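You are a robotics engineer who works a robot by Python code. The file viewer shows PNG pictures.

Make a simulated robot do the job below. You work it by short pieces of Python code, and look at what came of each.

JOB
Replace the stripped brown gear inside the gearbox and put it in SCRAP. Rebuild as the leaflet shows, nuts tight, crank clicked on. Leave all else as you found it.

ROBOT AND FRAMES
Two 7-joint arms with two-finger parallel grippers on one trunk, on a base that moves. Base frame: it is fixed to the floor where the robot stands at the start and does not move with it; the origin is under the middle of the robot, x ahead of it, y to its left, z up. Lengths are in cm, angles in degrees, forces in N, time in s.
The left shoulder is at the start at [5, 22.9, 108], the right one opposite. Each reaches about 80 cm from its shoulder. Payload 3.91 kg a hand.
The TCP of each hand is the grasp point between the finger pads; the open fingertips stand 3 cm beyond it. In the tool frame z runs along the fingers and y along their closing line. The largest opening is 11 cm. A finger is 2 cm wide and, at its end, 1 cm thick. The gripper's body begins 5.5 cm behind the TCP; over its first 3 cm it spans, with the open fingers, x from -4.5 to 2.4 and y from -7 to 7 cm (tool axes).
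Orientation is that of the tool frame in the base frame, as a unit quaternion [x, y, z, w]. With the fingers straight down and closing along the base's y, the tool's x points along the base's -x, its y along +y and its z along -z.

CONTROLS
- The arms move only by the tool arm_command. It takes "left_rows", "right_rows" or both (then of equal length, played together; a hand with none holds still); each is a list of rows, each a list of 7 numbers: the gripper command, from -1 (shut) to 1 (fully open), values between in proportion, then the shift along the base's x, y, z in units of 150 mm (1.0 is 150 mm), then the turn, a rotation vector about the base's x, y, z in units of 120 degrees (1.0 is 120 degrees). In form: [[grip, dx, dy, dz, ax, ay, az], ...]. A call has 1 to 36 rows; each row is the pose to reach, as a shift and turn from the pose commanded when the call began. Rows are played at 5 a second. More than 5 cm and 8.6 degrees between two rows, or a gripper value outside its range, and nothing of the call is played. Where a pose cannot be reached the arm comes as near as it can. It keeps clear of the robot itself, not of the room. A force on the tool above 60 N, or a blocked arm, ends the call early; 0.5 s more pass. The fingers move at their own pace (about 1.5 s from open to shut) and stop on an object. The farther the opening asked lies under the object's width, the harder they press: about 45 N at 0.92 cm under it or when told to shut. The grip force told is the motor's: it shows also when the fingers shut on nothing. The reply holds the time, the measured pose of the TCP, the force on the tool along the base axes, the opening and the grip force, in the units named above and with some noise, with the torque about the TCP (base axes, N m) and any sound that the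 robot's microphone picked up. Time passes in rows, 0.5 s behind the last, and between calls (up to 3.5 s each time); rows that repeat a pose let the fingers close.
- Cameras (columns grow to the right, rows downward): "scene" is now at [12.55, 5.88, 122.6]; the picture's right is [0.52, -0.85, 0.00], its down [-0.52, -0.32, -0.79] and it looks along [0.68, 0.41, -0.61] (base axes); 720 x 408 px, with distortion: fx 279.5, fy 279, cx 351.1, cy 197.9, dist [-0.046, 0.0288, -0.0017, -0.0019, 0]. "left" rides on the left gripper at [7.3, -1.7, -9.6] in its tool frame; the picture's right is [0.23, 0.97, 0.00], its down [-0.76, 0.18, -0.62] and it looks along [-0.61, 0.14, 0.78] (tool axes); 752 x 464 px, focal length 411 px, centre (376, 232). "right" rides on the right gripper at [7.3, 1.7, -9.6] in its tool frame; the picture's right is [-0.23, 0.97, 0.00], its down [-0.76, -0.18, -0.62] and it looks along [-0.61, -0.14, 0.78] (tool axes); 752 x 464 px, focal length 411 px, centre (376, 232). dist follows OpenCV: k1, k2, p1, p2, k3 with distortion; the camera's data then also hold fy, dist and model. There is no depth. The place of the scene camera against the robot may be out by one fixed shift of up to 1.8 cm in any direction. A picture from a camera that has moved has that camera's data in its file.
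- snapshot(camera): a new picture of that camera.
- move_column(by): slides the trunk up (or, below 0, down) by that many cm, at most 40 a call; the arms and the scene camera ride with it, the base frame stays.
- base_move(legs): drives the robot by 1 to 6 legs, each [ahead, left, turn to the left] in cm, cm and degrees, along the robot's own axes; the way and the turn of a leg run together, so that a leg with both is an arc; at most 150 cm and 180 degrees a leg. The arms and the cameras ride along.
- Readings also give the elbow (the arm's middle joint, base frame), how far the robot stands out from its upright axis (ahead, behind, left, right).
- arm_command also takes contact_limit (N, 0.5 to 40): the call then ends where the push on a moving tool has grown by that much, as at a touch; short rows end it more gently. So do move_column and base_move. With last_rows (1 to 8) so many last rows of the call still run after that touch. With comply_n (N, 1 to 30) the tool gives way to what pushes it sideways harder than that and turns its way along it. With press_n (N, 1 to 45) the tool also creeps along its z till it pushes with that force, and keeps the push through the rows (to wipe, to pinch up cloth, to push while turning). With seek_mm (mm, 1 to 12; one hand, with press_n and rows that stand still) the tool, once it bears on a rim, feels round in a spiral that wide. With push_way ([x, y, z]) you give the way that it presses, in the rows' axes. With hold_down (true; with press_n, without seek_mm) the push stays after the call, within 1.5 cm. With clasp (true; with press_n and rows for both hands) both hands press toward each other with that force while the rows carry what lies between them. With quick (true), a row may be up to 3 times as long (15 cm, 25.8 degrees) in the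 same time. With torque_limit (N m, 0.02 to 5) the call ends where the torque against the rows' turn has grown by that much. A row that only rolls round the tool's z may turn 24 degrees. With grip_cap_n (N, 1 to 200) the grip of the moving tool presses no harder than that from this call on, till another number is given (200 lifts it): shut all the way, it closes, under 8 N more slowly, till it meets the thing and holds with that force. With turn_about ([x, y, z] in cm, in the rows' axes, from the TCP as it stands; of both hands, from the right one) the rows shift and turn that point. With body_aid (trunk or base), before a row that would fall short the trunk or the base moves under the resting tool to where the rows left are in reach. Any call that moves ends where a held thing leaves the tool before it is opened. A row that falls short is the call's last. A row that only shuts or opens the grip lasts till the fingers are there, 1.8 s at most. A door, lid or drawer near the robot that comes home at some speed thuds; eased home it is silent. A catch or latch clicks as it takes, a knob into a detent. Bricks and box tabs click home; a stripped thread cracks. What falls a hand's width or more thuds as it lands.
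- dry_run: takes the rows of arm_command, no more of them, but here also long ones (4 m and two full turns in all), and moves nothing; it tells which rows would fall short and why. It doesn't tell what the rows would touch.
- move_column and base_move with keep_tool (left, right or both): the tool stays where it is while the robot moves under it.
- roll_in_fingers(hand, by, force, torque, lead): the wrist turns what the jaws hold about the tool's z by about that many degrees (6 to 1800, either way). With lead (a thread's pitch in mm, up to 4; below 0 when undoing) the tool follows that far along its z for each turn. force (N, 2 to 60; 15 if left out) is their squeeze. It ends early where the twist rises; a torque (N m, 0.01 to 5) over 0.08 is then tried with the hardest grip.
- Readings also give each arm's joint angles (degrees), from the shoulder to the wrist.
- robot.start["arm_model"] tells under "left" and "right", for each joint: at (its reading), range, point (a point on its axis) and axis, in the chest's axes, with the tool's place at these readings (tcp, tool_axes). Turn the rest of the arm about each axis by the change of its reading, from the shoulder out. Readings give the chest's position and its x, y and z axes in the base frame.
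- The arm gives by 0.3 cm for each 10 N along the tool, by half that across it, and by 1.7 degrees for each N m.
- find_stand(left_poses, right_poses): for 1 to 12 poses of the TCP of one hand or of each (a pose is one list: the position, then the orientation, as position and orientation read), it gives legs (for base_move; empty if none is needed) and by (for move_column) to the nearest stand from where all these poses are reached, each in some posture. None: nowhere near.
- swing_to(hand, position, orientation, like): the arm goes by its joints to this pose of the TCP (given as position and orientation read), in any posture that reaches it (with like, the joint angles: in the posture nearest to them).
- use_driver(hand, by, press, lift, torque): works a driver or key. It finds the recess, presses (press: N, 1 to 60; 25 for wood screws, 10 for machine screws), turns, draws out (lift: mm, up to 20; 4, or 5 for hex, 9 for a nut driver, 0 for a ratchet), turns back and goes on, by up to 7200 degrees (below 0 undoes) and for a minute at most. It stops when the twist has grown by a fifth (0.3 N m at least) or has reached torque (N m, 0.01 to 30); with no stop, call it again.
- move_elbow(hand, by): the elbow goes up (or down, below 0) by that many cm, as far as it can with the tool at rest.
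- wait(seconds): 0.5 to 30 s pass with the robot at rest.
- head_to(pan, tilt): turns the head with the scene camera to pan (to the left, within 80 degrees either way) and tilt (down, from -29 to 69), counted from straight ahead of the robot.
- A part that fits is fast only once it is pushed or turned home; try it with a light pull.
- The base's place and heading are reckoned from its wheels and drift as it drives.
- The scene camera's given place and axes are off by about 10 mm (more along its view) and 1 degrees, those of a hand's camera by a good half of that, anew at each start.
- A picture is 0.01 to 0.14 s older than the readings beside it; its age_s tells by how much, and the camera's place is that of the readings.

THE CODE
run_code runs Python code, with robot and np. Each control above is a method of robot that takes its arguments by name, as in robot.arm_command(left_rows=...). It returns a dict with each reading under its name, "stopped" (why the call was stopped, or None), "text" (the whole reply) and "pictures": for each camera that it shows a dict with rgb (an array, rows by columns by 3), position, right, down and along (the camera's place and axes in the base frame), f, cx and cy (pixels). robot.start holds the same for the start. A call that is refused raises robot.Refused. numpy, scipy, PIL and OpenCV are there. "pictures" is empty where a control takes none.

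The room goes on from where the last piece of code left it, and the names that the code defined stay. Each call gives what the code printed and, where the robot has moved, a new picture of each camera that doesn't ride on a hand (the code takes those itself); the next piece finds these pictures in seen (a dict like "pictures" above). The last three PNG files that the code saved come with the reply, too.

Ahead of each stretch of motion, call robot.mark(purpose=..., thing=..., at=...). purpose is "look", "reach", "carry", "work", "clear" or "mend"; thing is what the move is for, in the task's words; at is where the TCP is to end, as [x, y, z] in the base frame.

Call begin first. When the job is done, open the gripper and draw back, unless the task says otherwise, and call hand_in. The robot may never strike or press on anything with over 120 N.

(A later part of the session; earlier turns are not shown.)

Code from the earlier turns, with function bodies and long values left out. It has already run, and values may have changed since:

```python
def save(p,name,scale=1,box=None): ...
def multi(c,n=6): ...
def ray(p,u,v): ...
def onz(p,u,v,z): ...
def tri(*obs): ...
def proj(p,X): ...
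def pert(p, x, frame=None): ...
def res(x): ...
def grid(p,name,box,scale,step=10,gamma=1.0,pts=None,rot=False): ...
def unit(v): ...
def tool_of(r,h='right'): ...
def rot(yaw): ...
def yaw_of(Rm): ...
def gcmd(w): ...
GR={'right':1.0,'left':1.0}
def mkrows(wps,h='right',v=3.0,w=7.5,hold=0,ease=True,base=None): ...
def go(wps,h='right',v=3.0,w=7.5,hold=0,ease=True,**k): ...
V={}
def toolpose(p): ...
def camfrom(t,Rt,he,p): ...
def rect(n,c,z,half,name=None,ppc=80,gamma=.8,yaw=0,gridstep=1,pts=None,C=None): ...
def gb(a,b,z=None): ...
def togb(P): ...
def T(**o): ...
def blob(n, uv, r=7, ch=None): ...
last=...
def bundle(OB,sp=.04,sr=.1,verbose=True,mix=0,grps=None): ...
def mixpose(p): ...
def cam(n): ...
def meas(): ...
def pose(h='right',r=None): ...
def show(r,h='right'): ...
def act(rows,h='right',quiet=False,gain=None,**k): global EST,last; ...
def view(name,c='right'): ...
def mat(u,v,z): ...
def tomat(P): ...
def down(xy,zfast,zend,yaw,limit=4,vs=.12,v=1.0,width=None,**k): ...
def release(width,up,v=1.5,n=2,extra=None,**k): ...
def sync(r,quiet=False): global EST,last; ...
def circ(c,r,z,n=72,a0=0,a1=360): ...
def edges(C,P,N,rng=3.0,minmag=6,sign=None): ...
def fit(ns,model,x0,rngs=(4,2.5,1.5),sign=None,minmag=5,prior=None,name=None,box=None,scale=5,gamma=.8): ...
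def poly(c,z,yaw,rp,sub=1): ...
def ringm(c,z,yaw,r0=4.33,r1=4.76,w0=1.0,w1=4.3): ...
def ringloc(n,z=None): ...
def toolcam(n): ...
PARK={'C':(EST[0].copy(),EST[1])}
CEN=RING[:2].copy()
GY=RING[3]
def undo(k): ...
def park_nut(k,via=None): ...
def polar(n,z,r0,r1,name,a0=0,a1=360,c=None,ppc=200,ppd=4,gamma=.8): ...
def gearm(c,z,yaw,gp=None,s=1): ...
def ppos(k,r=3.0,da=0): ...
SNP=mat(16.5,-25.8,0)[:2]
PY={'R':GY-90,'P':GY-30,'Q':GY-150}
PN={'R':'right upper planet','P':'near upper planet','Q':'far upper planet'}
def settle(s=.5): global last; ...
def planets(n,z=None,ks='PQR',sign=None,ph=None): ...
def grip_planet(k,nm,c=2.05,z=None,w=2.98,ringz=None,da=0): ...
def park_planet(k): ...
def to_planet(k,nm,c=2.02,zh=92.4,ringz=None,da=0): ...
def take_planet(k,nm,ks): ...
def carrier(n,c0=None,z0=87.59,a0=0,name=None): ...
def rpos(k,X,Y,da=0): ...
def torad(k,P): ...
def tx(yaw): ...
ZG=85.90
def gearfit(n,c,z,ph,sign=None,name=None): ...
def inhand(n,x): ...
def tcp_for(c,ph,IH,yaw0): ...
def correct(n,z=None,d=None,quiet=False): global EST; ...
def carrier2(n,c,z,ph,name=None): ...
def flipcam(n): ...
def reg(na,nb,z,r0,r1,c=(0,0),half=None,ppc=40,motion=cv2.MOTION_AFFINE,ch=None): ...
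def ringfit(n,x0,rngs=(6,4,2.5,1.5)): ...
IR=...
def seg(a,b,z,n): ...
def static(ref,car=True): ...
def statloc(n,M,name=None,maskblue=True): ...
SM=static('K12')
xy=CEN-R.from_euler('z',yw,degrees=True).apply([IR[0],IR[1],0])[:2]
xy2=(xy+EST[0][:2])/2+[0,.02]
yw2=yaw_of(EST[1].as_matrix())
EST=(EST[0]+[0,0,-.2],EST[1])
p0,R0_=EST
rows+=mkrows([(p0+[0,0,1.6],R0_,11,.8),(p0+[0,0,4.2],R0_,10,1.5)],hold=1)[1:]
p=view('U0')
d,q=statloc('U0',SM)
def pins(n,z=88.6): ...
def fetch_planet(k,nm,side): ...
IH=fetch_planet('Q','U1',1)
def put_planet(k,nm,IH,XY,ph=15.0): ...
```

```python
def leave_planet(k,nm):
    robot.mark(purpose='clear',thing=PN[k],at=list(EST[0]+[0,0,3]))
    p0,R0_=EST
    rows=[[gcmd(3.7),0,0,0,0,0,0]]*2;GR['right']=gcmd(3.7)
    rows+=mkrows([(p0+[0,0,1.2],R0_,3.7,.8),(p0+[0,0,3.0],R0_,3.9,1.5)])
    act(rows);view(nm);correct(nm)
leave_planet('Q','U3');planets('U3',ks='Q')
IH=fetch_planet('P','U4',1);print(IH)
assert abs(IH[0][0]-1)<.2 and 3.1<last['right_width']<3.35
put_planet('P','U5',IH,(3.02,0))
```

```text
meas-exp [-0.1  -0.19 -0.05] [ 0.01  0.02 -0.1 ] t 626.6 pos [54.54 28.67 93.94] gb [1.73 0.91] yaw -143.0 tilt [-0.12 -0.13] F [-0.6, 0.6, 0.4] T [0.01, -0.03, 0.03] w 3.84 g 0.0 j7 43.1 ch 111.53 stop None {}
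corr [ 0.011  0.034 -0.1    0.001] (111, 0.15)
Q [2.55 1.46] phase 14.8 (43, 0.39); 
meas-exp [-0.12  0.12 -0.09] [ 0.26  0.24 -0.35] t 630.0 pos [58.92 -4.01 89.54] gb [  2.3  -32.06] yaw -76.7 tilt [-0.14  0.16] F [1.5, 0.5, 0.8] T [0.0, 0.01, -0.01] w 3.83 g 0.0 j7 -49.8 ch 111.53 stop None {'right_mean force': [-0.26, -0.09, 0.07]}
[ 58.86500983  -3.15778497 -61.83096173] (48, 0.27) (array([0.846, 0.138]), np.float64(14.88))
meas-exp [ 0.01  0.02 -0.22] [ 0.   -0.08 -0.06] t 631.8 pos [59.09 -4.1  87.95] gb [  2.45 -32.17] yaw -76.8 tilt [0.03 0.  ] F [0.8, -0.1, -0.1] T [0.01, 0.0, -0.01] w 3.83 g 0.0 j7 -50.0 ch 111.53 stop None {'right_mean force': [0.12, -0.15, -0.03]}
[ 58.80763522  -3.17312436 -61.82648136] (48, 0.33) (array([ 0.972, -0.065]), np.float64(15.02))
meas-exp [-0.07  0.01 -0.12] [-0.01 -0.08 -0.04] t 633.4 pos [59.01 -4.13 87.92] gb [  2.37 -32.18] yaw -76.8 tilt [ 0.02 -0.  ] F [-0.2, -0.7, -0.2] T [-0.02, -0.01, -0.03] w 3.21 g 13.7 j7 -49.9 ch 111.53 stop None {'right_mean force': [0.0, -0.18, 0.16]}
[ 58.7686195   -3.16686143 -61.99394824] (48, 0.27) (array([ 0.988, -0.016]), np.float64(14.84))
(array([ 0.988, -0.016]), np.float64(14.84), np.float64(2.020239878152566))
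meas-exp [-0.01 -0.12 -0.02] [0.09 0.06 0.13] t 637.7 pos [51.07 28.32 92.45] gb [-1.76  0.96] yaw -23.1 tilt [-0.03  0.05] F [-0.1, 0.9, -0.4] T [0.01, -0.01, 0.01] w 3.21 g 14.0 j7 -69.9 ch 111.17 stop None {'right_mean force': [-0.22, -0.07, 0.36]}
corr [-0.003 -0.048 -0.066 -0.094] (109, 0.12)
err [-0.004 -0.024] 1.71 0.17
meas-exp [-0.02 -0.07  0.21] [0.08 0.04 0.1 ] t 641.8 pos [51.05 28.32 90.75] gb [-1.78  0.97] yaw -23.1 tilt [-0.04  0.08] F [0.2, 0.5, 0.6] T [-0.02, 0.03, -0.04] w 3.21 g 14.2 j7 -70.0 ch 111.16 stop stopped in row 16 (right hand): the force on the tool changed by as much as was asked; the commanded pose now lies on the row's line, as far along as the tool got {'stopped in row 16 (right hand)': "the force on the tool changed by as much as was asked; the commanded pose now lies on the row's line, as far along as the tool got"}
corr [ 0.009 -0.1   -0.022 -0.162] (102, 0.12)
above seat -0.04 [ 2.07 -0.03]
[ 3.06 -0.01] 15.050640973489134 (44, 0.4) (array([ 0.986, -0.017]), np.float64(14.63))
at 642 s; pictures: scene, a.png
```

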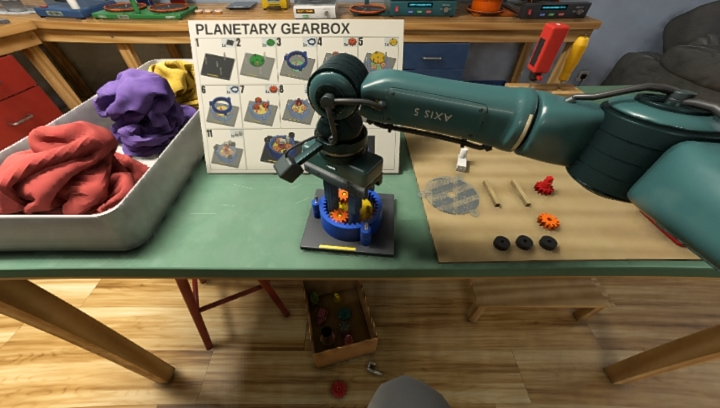

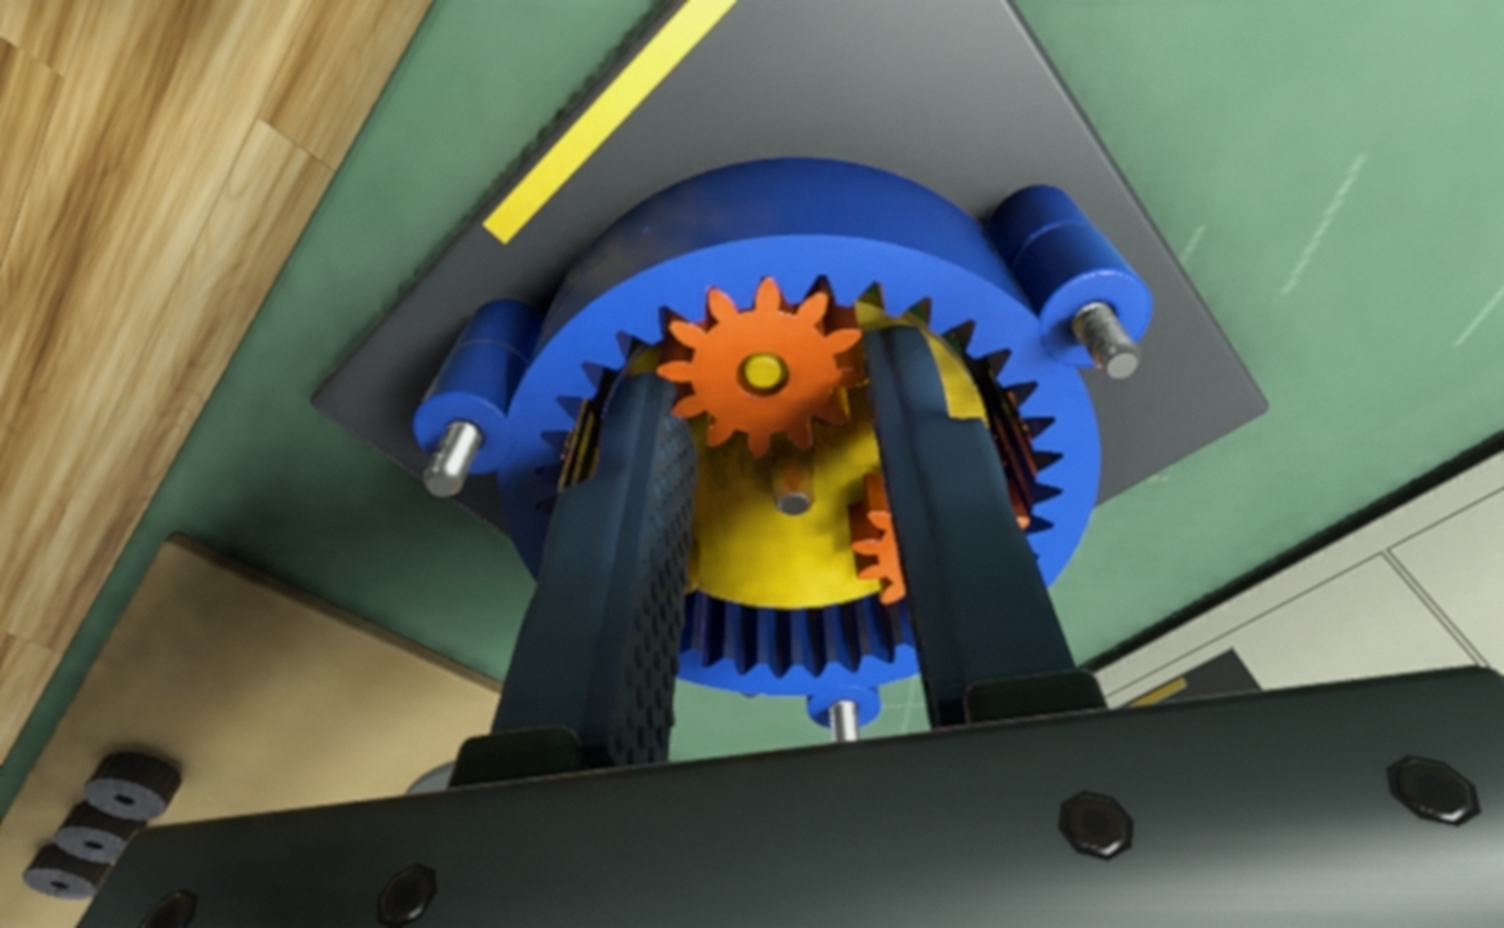

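```python
import inspect
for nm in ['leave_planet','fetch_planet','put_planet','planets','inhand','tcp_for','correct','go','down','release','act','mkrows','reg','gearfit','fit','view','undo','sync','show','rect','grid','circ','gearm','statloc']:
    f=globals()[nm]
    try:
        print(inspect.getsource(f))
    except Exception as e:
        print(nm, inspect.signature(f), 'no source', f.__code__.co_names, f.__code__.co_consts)
print(PARK); print(EST[0], yaw_of(EST[1]))
```

```text
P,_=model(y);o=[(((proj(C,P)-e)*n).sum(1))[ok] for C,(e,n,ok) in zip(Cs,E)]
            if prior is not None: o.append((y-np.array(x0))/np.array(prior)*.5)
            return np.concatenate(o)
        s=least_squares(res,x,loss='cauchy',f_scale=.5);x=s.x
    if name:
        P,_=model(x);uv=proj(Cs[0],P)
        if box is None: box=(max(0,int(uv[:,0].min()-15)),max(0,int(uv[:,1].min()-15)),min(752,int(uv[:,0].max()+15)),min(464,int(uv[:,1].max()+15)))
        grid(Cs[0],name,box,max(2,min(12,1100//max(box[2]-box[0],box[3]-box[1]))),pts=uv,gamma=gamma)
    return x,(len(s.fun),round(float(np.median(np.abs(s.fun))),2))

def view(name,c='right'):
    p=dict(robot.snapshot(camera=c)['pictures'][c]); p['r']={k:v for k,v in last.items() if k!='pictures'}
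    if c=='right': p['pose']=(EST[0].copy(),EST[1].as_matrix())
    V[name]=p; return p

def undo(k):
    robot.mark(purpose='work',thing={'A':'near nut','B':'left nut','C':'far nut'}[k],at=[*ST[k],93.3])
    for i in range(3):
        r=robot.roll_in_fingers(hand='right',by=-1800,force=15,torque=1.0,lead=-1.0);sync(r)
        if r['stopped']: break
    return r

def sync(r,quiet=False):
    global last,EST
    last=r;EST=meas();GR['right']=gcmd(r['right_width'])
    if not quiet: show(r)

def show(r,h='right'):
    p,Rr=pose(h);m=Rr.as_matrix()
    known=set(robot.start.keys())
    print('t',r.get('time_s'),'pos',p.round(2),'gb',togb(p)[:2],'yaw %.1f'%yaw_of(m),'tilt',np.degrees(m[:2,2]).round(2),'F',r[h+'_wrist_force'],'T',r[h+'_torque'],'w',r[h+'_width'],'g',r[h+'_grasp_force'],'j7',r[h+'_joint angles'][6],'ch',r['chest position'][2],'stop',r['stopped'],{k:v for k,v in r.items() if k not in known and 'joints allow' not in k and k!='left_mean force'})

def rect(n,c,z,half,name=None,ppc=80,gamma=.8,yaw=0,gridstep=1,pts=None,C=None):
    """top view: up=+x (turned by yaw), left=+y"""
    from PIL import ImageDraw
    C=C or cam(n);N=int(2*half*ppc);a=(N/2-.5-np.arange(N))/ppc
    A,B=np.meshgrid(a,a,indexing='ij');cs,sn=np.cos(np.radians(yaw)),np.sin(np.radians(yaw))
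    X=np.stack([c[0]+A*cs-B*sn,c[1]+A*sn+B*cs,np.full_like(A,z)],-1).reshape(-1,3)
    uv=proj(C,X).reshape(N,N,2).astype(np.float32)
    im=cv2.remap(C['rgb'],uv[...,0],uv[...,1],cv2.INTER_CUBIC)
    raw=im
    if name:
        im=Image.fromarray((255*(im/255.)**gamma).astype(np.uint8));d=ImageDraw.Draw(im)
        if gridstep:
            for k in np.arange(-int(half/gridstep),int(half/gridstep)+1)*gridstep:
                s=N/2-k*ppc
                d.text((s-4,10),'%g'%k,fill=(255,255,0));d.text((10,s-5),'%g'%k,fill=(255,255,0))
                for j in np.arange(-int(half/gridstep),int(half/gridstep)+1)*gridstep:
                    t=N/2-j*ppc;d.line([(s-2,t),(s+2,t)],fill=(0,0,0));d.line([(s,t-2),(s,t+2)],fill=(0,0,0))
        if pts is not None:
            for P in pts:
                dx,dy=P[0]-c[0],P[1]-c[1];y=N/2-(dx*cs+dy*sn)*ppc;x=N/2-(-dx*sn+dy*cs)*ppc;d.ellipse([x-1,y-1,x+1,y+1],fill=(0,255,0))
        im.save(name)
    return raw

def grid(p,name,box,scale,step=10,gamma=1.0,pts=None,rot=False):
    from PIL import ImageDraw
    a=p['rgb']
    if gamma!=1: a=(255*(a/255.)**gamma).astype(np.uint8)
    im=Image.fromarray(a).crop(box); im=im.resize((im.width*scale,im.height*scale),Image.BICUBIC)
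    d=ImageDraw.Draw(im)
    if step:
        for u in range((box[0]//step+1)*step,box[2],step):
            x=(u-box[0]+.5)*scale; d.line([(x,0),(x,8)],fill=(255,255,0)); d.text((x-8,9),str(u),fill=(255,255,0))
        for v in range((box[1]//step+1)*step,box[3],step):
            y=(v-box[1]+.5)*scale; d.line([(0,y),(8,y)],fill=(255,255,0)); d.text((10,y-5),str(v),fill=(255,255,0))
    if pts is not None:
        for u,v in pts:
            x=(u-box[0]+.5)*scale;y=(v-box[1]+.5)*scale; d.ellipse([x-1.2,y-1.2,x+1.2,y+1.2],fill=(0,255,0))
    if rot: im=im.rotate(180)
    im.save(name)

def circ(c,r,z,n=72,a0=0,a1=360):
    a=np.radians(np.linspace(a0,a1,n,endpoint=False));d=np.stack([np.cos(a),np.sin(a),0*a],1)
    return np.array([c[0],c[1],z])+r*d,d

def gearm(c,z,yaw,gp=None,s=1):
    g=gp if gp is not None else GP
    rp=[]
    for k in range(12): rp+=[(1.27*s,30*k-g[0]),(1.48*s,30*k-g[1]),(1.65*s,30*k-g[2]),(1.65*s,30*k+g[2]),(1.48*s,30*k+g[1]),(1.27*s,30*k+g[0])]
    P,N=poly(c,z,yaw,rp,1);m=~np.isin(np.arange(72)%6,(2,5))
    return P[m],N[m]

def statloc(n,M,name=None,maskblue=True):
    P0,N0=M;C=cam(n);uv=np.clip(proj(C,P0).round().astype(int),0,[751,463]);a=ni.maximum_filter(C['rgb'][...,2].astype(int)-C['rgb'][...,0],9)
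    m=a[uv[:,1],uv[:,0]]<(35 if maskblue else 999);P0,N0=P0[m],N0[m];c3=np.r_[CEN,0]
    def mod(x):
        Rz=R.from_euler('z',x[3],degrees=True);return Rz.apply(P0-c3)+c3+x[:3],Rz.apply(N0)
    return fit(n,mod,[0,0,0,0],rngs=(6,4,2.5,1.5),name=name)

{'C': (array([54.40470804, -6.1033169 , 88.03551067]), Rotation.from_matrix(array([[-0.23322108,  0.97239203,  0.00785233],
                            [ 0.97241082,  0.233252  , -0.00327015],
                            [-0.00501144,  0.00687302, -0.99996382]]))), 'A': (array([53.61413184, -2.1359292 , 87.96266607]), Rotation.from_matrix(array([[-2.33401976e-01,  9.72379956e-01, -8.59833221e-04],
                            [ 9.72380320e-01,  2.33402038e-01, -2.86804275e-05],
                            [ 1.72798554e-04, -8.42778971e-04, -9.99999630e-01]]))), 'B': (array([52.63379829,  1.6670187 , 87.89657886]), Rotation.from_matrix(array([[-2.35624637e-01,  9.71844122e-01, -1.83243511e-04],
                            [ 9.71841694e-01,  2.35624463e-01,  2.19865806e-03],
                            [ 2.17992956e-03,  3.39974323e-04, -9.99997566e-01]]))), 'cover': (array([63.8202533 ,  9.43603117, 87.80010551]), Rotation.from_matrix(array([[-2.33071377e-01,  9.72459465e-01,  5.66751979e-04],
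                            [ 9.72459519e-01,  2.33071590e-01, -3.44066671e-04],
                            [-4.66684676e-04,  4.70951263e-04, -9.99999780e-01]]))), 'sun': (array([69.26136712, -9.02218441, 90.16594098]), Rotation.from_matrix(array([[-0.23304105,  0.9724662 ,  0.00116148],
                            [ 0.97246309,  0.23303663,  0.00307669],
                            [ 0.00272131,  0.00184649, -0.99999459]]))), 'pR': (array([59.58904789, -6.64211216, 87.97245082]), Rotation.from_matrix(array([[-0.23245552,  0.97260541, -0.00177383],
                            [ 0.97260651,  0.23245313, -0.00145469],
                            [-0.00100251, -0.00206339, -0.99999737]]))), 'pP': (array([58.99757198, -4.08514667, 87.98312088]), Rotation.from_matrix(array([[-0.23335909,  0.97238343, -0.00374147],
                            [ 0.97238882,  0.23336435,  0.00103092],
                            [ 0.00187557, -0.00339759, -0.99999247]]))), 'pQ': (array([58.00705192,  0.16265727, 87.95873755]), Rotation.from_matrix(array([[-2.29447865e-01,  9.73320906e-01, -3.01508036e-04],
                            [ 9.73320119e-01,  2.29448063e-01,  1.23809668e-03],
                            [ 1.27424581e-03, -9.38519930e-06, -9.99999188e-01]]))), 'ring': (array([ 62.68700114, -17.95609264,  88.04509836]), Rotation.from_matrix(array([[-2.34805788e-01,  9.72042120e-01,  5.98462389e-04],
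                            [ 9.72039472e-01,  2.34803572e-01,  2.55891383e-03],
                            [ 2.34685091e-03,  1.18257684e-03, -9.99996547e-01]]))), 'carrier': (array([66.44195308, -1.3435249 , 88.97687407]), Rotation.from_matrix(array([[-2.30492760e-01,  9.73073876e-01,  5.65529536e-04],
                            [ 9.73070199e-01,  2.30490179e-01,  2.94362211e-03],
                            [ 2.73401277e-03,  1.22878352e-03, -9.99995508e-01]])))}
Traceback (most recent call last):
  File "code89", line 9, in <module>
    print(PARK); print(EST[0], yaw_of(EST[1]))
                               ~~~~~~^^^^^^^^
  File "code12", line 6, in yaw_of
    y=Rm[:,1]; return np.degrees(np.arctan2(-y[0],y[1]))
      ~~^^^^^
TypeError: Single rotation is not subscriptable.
at 642 s; pictures: none, as the robot has not moved
```

```python
leave_planet('P','U6'); planets('U6',ks='PQ'); save(V['U6'],'a.png',2)
```

```text
meas-exp [-0.01 -0.01 -0.03] [-0.05  0.02 -0.14] t 644.1 pos [51.04 28.41 93.76] gb [-1.78  1.06] yaw -23.0 tilt [-0.05  0.07] F [-0.1, 0.1, -0.6] T [0.01, -0.01, -0.01] w 3.87 g 0.0 j7 -69.7 ch 111.17 stop None {}
corr [ 0.018  0.022 -0.013 -0.047] (106, 0.13)
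P [-2.62  1.51] phase 15.4 (41, 0.41); Q [2.53 1.47] phase 16.9 (24, 0.28);
at 644 s; pictures: scene, a.png
```

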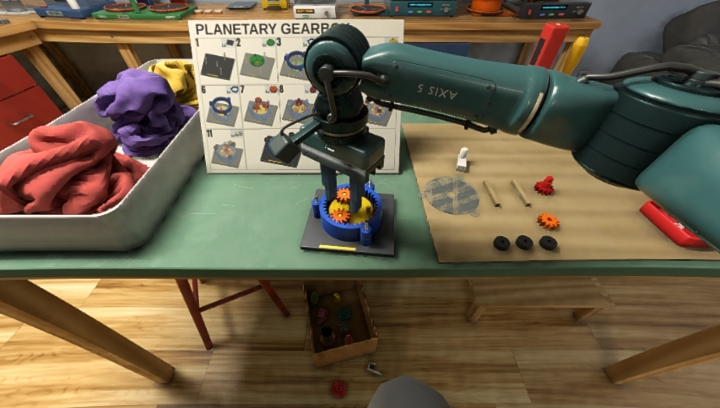

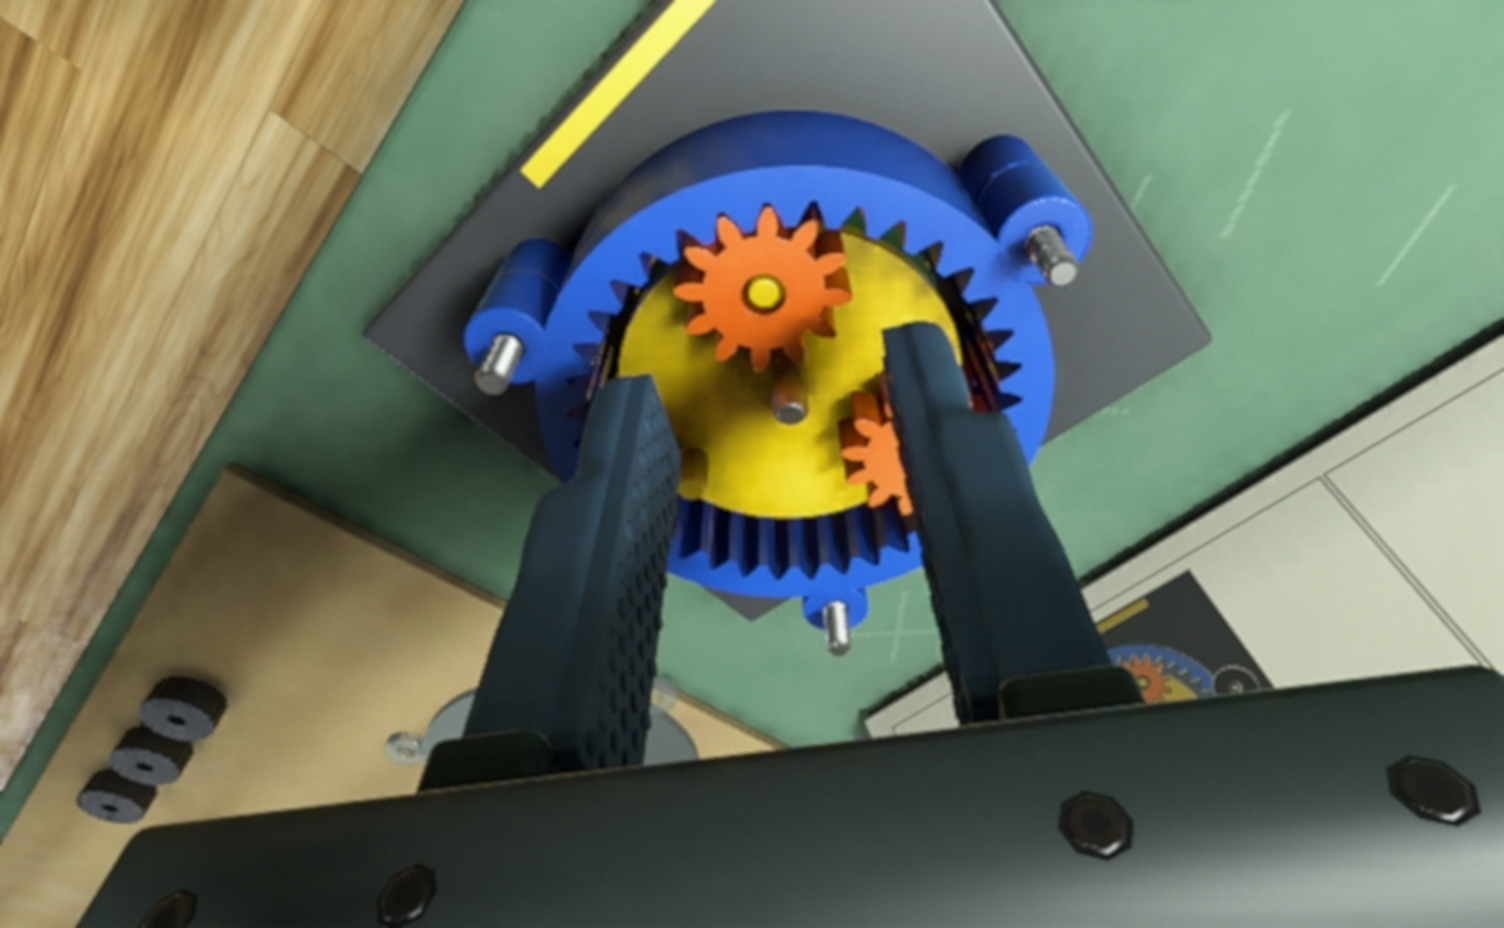

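```python
IH=fetch_planet('R','U7',-1); print(IH)
```

```text
meas-exp [ 0.01 -0.01 -0.08] [-0.37  0.06 -0.22] t 647.6 pos [59.59 -6.65 89.55] gb [  2.66 -34.75] yaw -76.7 tilt [-0.04 -0.22] F [0.0, 0.2, 0.1] T [0.03, 0.02, 0.01] w 3.87 g 0.1 j7 -53.9 ch 111.17 stop None {'right_mean force': [0.08, 0.19, 0.2]}
[ 59.72197845  -7.49463738 -60.3805489 ] (48, 0.18) (array([-0.852, -0.071]), np.float64(16.31))
meas-exp [ 0.02  0.02 -0.  ] [ 0.07  0.17 -0.58] t 649.4 pos [59.48 -6.54 88.02] gb [  2.56 -34.63] yaw -75.6 tilt [-0.05  0.02] F [-0.8, 0.4, 0.3] T [-0.01, 0.0, 0.01] w 3.87 g 0.1 j7 -54.9 ch 111.17 stop None {'right_mean force': [0.53, -0.38, -0.1]}
[ 59.77337695  -7.49073924 -60.20503757] (48, 0.25) (array([-0.992,  0.046]), np.float64(15.35))
meas-exp [ 0.07 -0.01 -0.03] [ 0.1   0.21 -0.21] t 651.0 pos [59.54 -6.54 88.01] gb [  2.62 -34.65] yaw -75.3 tilt [-0.06  0.03] F [-0.1, 0.2, -0.2] T [0.01, 0.02, 0.0] w 3.22 g 14.2 j7 -55.5 ch 111.17 stop None {'right_mean force': [0.01, 0.08, 0.24]}
[ 59.77521964  -7.51101022 -60.24848455] (48, 0.28) (array([-0.993, -0.022]), np.float64(15.02))
(array([-0.993, -0.022]), np.float64(15.02), np.float64(2.1097337172172814))
at 651 s; pictures: scene, a.png
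```

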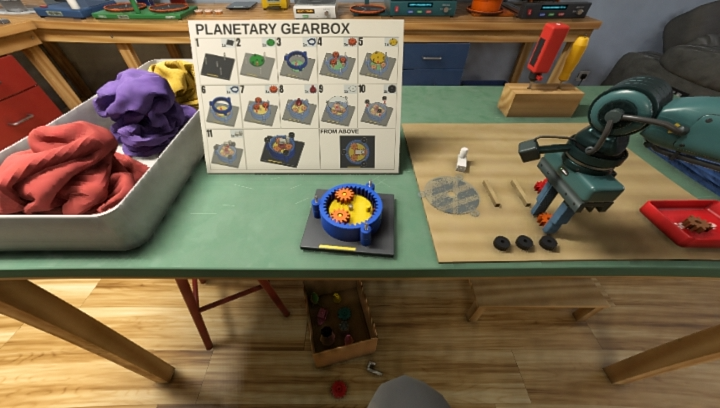

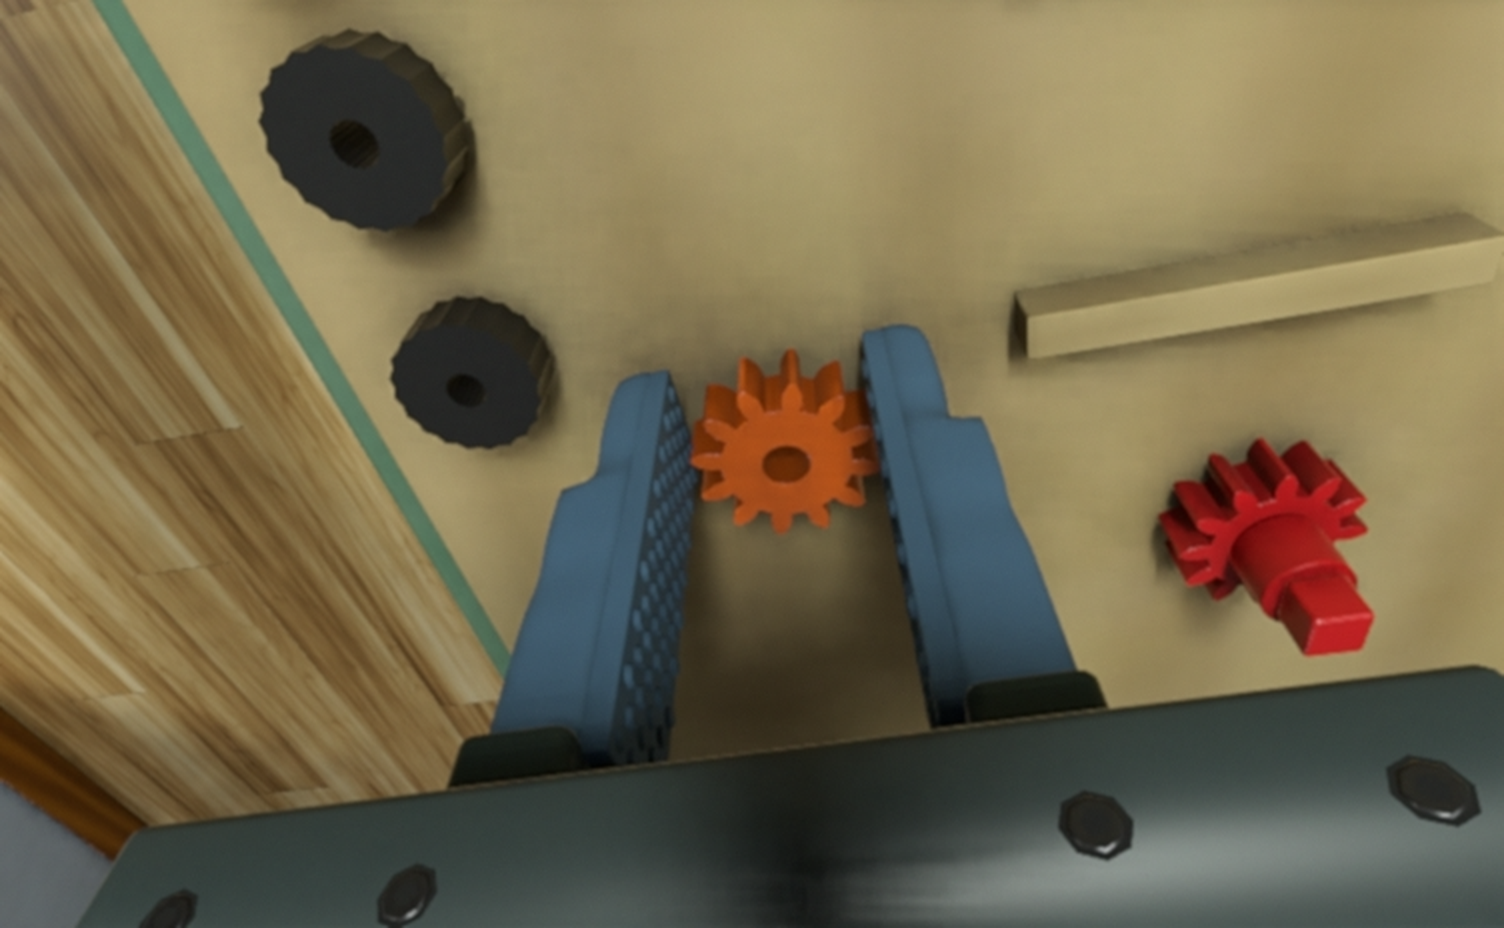

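```python
grid(seen['scene'],'b.png',(185,15,410,178),5,step=0)
print(put_planet('R','U8',IH,(3.0,-0.02)))
```

```text
meas-exp [ 0.01 -0.12  0.06] [-0.06 -0.02  0.07] t 655.1 pos [53.17 25.5  92.58] gb [ 0.   -2.08] yaw -83.3 tilt [ 0.01 -0.04] F [-0.4, 0.2, -0.7] T [-0.03, -0.04, -0.01] w 3.22 g 13.8 j7 -13.2 ch 111.37 stop None {'right_mean force': [0.08, 0.26, -0.45]}
corr [-0.04  -0.026  0.007 -0.185] (91, 0.1)
err [ 0.056 -0.047] 1.68 0.23
meas-exp [-0.02  0.02  1.17] [-0.04 -0.02 -0.38] t 657.8 pos [53.15 25.59 91.8 ] gb [-0.01 -1.99] yaw -83.8 tilt [ 0.02 -0.04] F [0.5, -0.2, 0.5] T [0.0, -0.02, 0.0] w 3.22 g 13.9 j7 -12.7 ch 111.37 stop stopped in row 11 (right hand): the force on the tool changed by as much as was asked; the commanded pose now lies on the row's line, as far along as the tool got {'stopped in row 11 (right hand)': "the force on the tool changed by as much as was asked; the commanded pose now lies on the row's line, as far along as the tool got"}
corr [-0.023 -0.024  0.004 -0.102] (100, 0.1)
above seat 0.89 [1.97 0.02]
[ 2.97 -0.01] 14.62612621015375 (48, 0.4) (array([-1.001, -0.018]), np.float64(14.93))
0.8939727616628659
at 658 s; pictures: scene, b.png, a.png
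```

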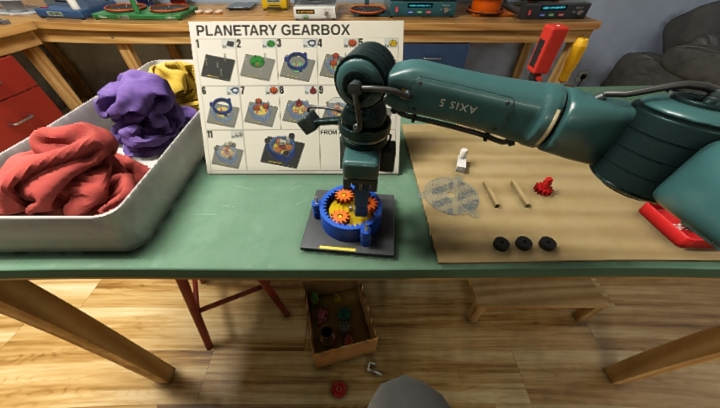

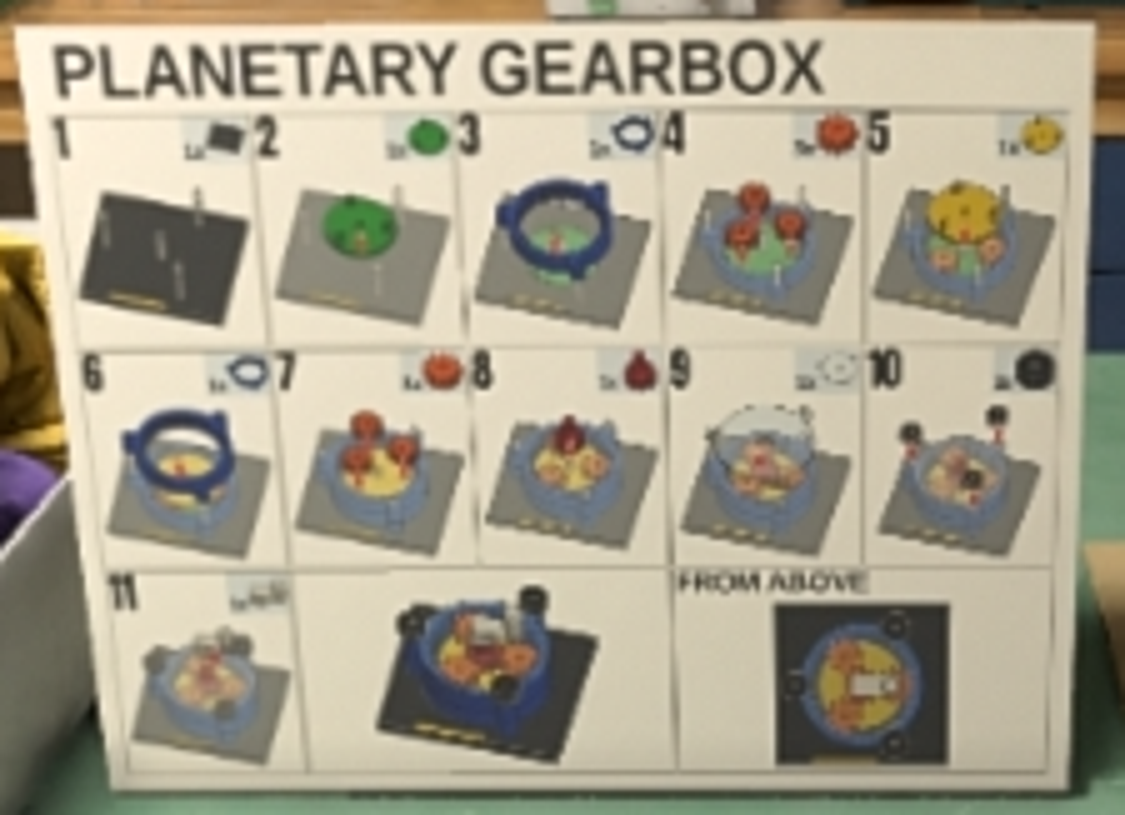

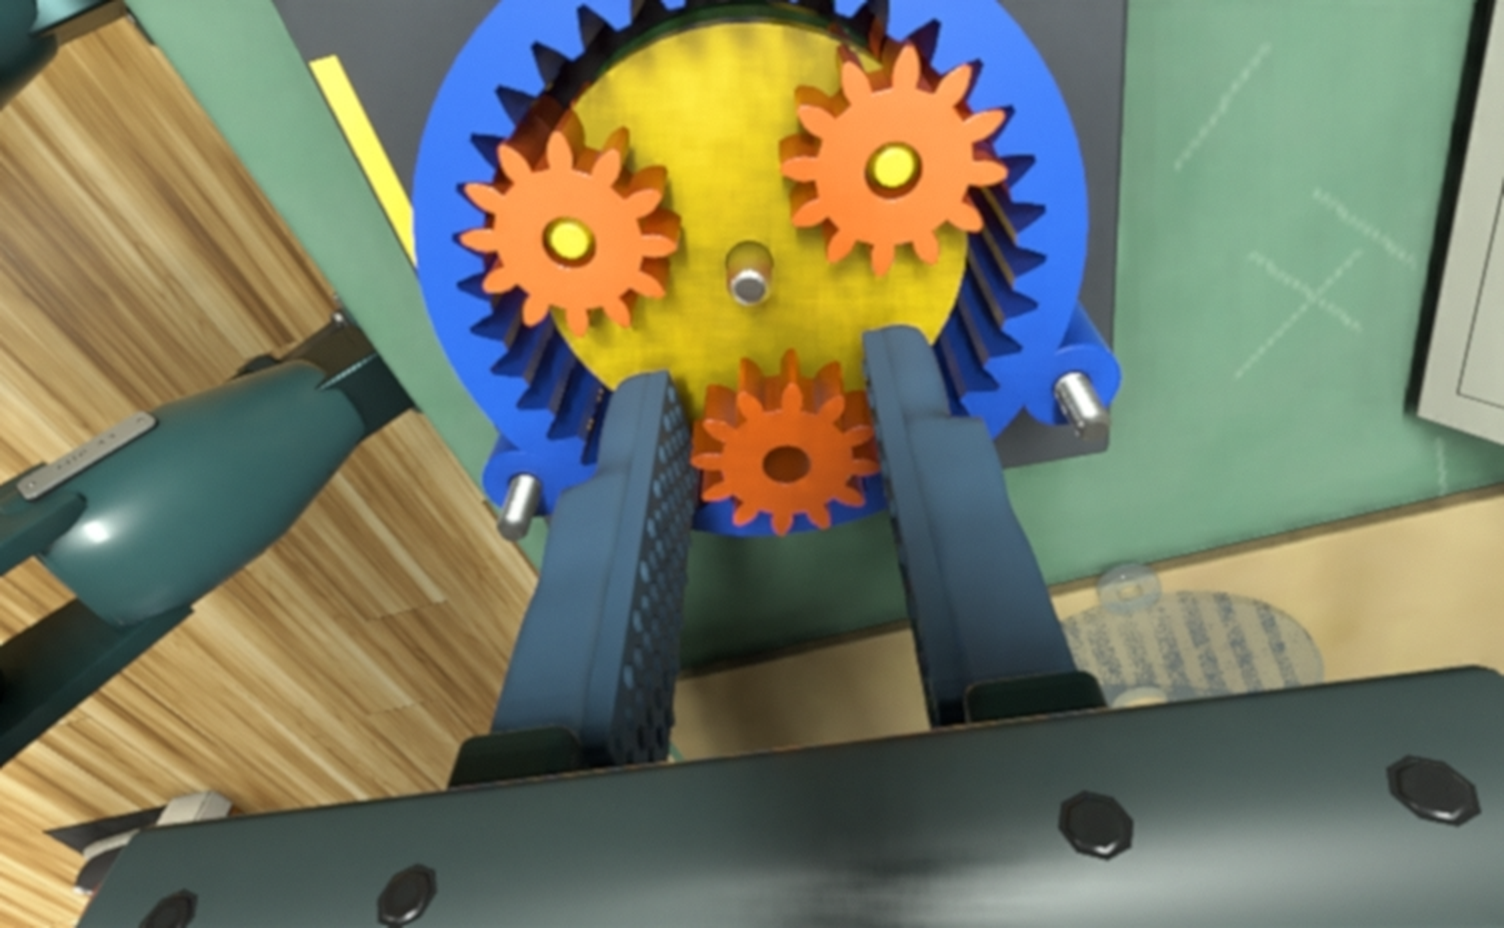

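```python
view('U8d');correct('U8d')
for n in ['U8a','U8d']:
    o=planets(n,ks='PQ')
    for k in 'PQ': print(k,torad(k,o[k][:2]))
x,q=gearfit('U8d',rpos('R',3,0),EST[0][2]-IH[2],GY+15);print(torad('R',x),x[2]-GY,q)
rect('U8d',CEN,88.6,5,'a.png',ppc=110,yaw=GY)
rect('U8a',CEN,87.59,5,'b.png',ppc=110,yaw=GY)
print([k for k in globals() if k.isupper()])
```

```text
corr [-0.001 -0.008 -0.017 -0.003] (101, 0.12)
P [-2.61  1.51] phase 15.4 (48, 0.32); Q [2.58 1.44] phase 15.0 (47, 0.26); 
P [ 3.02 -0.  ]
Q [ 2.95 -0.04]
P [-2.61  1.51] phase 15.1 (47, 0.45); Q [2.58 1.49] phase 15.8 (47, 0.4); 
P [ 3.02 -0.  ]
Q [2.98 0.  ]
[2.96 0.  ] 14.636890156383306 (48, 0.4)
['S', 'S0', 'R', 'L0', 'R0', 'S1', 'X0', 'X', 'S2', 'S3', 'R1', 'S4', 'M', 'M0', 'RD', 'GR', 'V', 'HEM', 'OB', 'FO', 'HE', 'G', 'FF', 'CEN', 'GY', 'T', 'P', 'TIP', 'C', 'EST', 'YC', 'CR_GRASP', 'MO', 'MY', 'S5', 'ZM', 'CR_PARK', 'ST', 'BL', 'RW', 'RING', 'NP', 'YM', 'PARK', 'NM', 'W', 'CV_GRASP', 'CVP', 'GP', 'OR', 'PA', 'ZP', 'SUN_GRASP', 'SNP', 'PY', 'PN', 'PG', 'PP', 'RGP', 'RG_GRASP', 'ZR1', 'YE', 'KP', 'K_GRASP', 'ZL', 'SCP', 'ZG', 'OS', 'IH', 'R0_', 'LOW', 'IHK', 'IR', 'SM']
at 658 s; pictures: a.png, b.png
```

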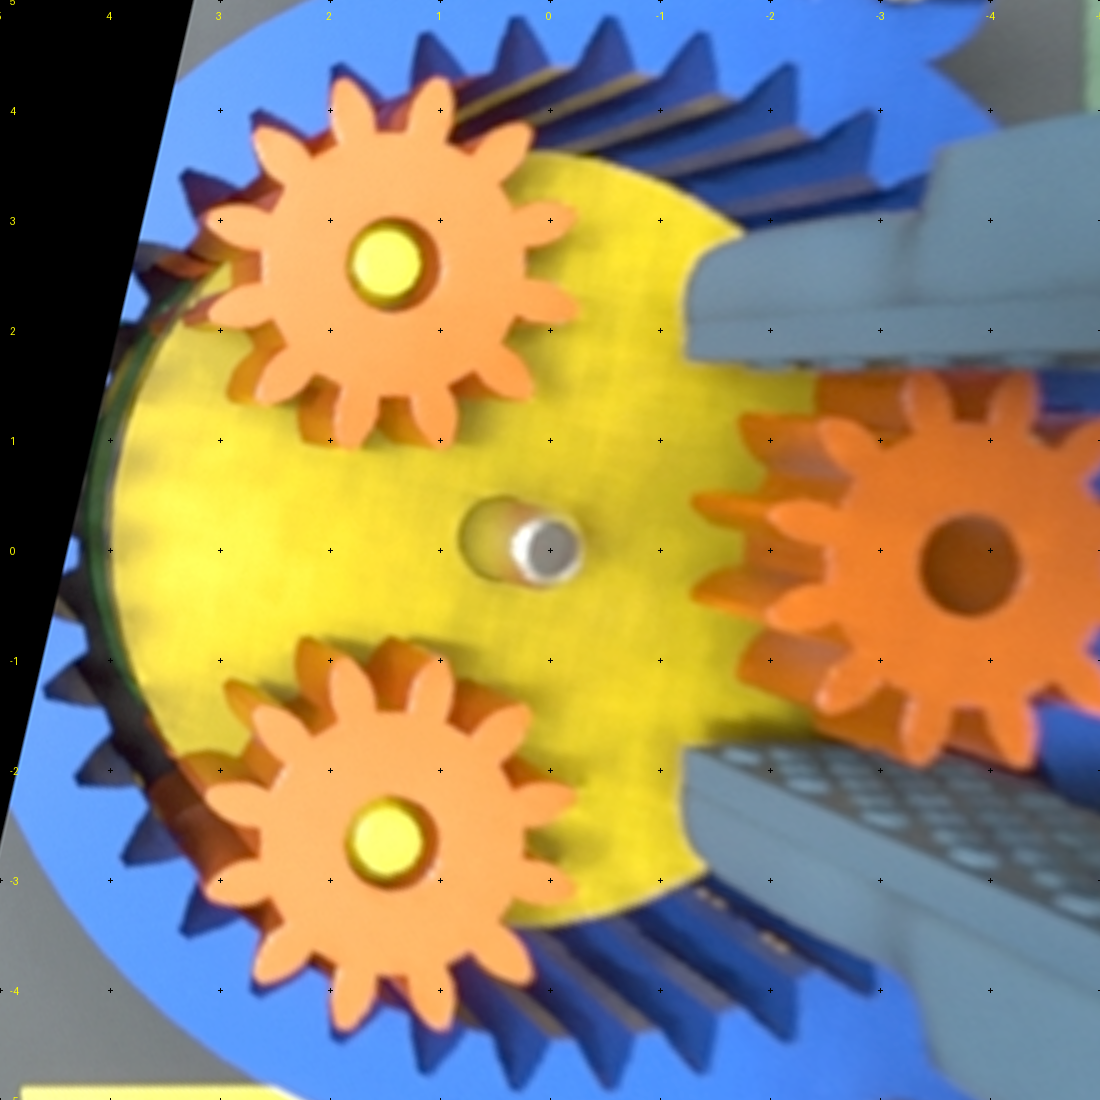

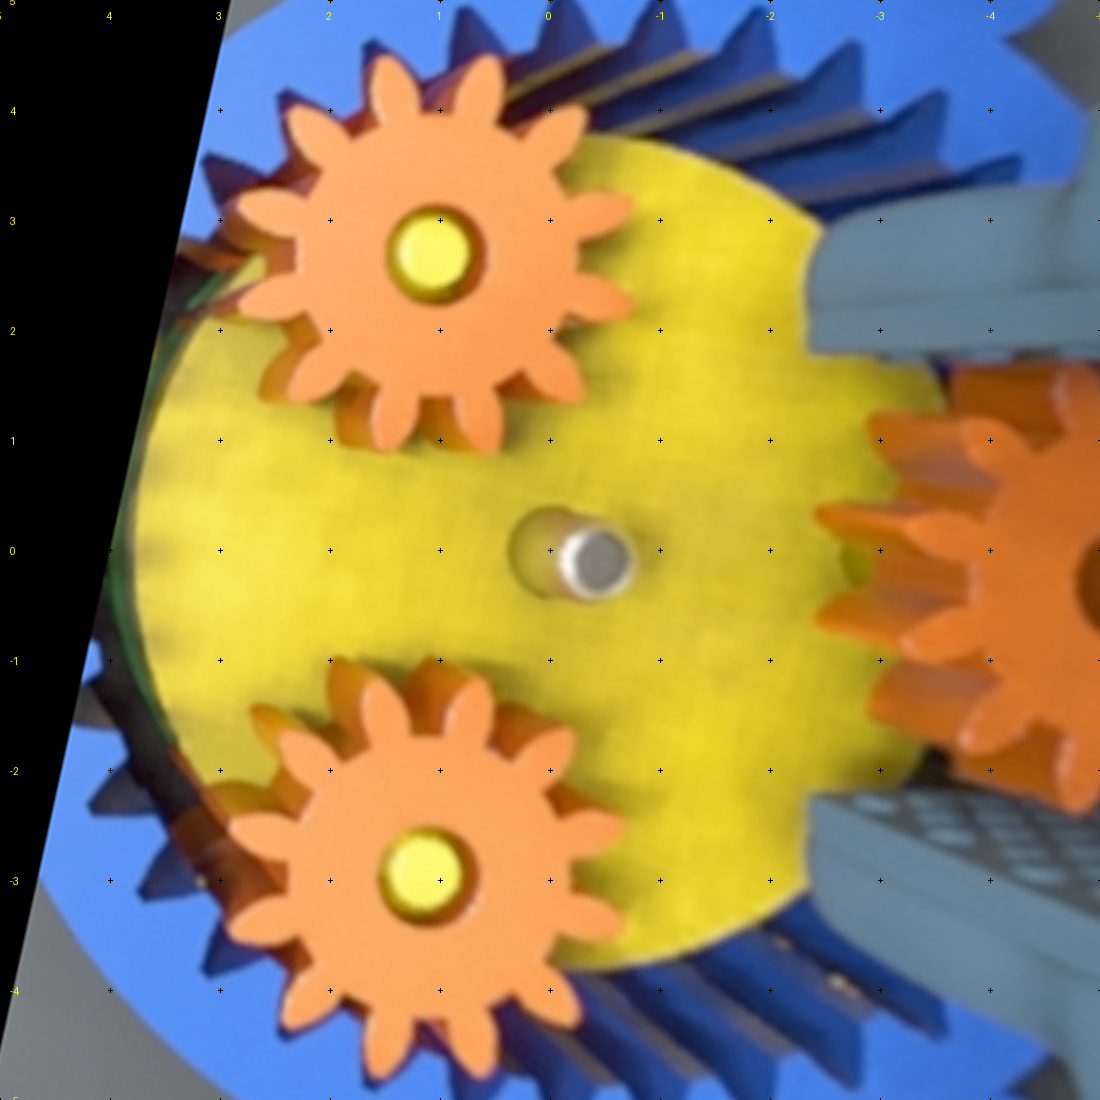

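```python
xy,yw=tcp_for(rpos('R',3.02,-0.03),GY+15,IH,PY['R']);zs=87.59+1.2+IH[2]
print(xy-EST[0][:2],yw,yaw_of(EST[1].as_matrix()))
robot.mark(purpose='carry',thing=PN['R'],at=[*xy,zs])
z0=EST[0][2]
r=go([([*xy,z0],yw,None,.04),([*xy,zs+.55],yw,None,.1),([*xy,zs-.27],yw,None,.17)],ease=False,contact_limit=4)
p=view('U8e');correct('U8e');print('above seat',round(EST[0][2]-zs,2),torad('R',EST[0]));save(p,'a.png',2)
x,q=gearfit('U8e',rpos('R',3,0),EST[0][2]-IH[2],GY+15);print(torad('R',x),x[2]-GY,q,inhand('U8e',x))
```

```text
[-0.01913928 -0.07063657] -83.37436504547864 -83.65176228493122
meas-exp [-0.03 -0.13  0.19] [-0.06  0.04  0.04] t 660.8 pos [53.12 25.42 90.82] gb [-0.06 -2.15] yaw -83.3 tilt [-0.04 -0.06] F [0.1, -0.5, 0.9] T [0.0, -0.02, -0.02] w 3.22 g 13.5 j7 -13.3 ch 111.37 stop stopped in row 11 (right hand): the force on the tool changed by as much as was asked; the commanded pose now lies on the row's line, as far along as the tool got {'stopped in row 11 (right hand)': "the force on the tool changed by as much as was asked; the commanded pose now lies on the row's line, as far along as the tool got"}
corr [-0.043 -0.106 -0.045 -0.239] (107, 0.11)
above seat -0.03 [2.05 0.01]
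[ 3.05 -0.01] 15.217096106295397 (48, 0.38) (array([-1.003, -0.019]), np.float64(14.96))
at 661 s; pictures: scene, a.png
```

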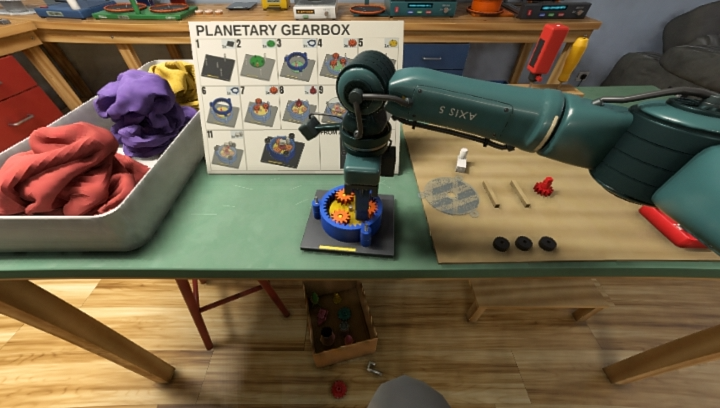

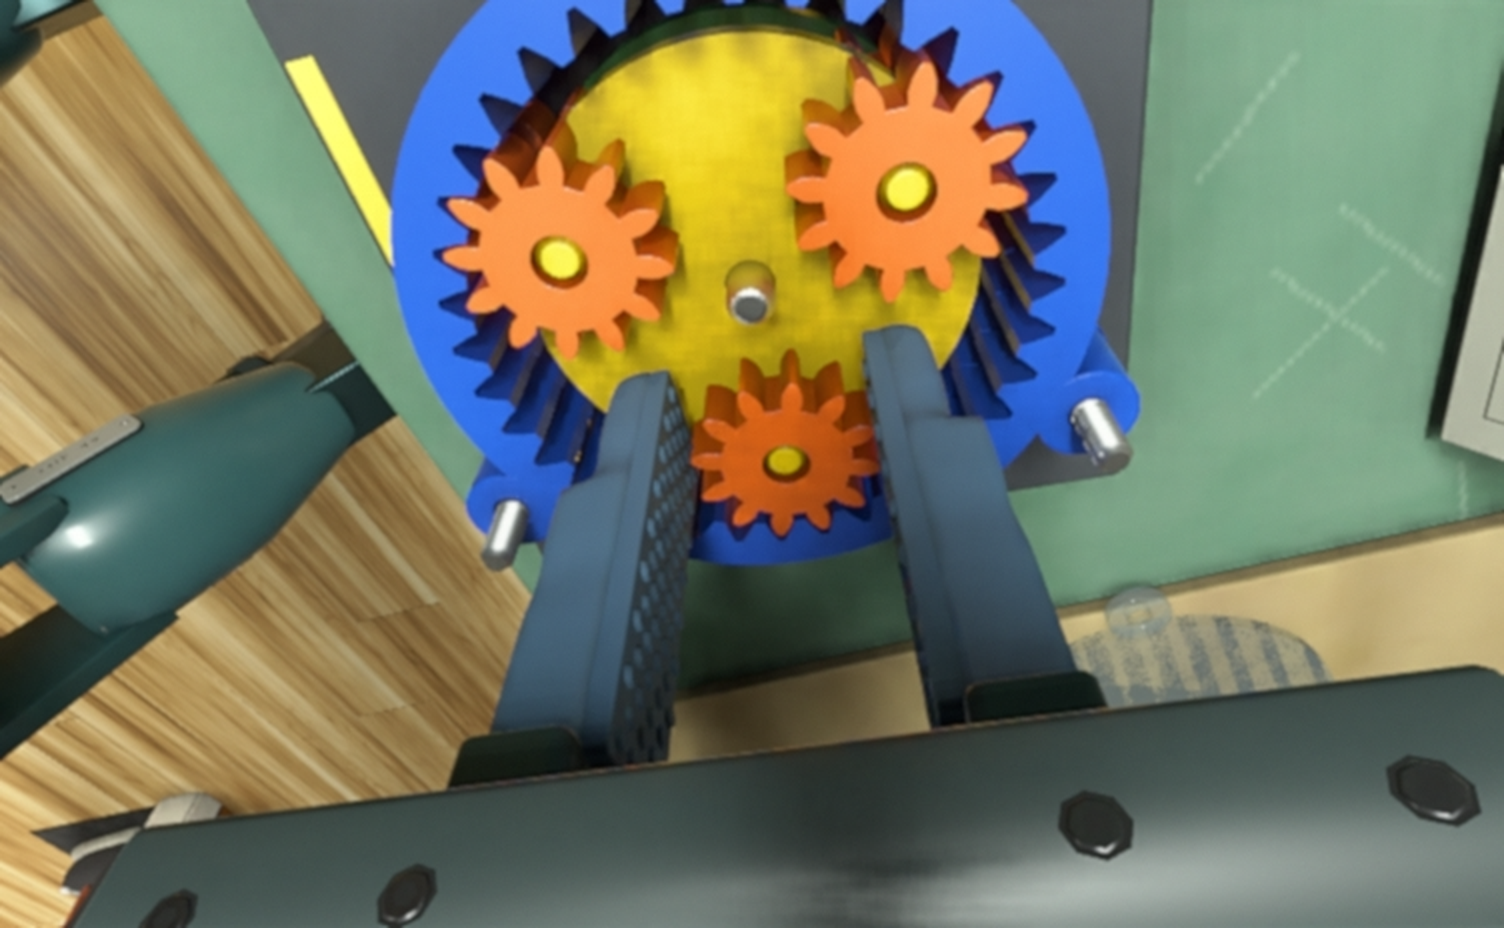

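```python
leave_planet('R','U9'); o=planets('U9')
for k in 'PQR': print(k,torad(k,o[k][:2]),round(o[k][2]-GY-15,2))
save(V['U9'],'a.png',2); save(V['S4'],'b.png',2)
print([k for k in V if k.startswith('S')], SNP)
```

```text
meas-exp [-0.06  0.02 -0.02] [ 0.12 -0.04 -0.21] t 662.9 pos [53.16 25.53 93.86] gb [-0.01 -2.04] yaw -83.2 tilt [-0.03 -0.02] F [0.3, -0.1, -0.3] T [0.0, 0.0, 0.0] w 3.81 g 0.1 j7 -13.0 ch 111.37 stop None {}
corr [ 0.021 -0.065 -0.028 -0.092] (103, 0.09)
P [-2.59  1.51] phase 14.6 (48, 0.36); Q [2.6  1.47] phase 15.5 (48, 0.27); R [ 0. -3.] phase 15.2 (48, 0.32); 
P [ 3.   -0.01] -0.42
Q [ 2.99 -0.03] 0.54
R [3. 0.] 0.18
['S1', 'S2', 'S3', 'S4', 'S5', 'S6'] [69.26699407 -9.08529544]
at 663 s; pictures: scene, a.png, b.png
```

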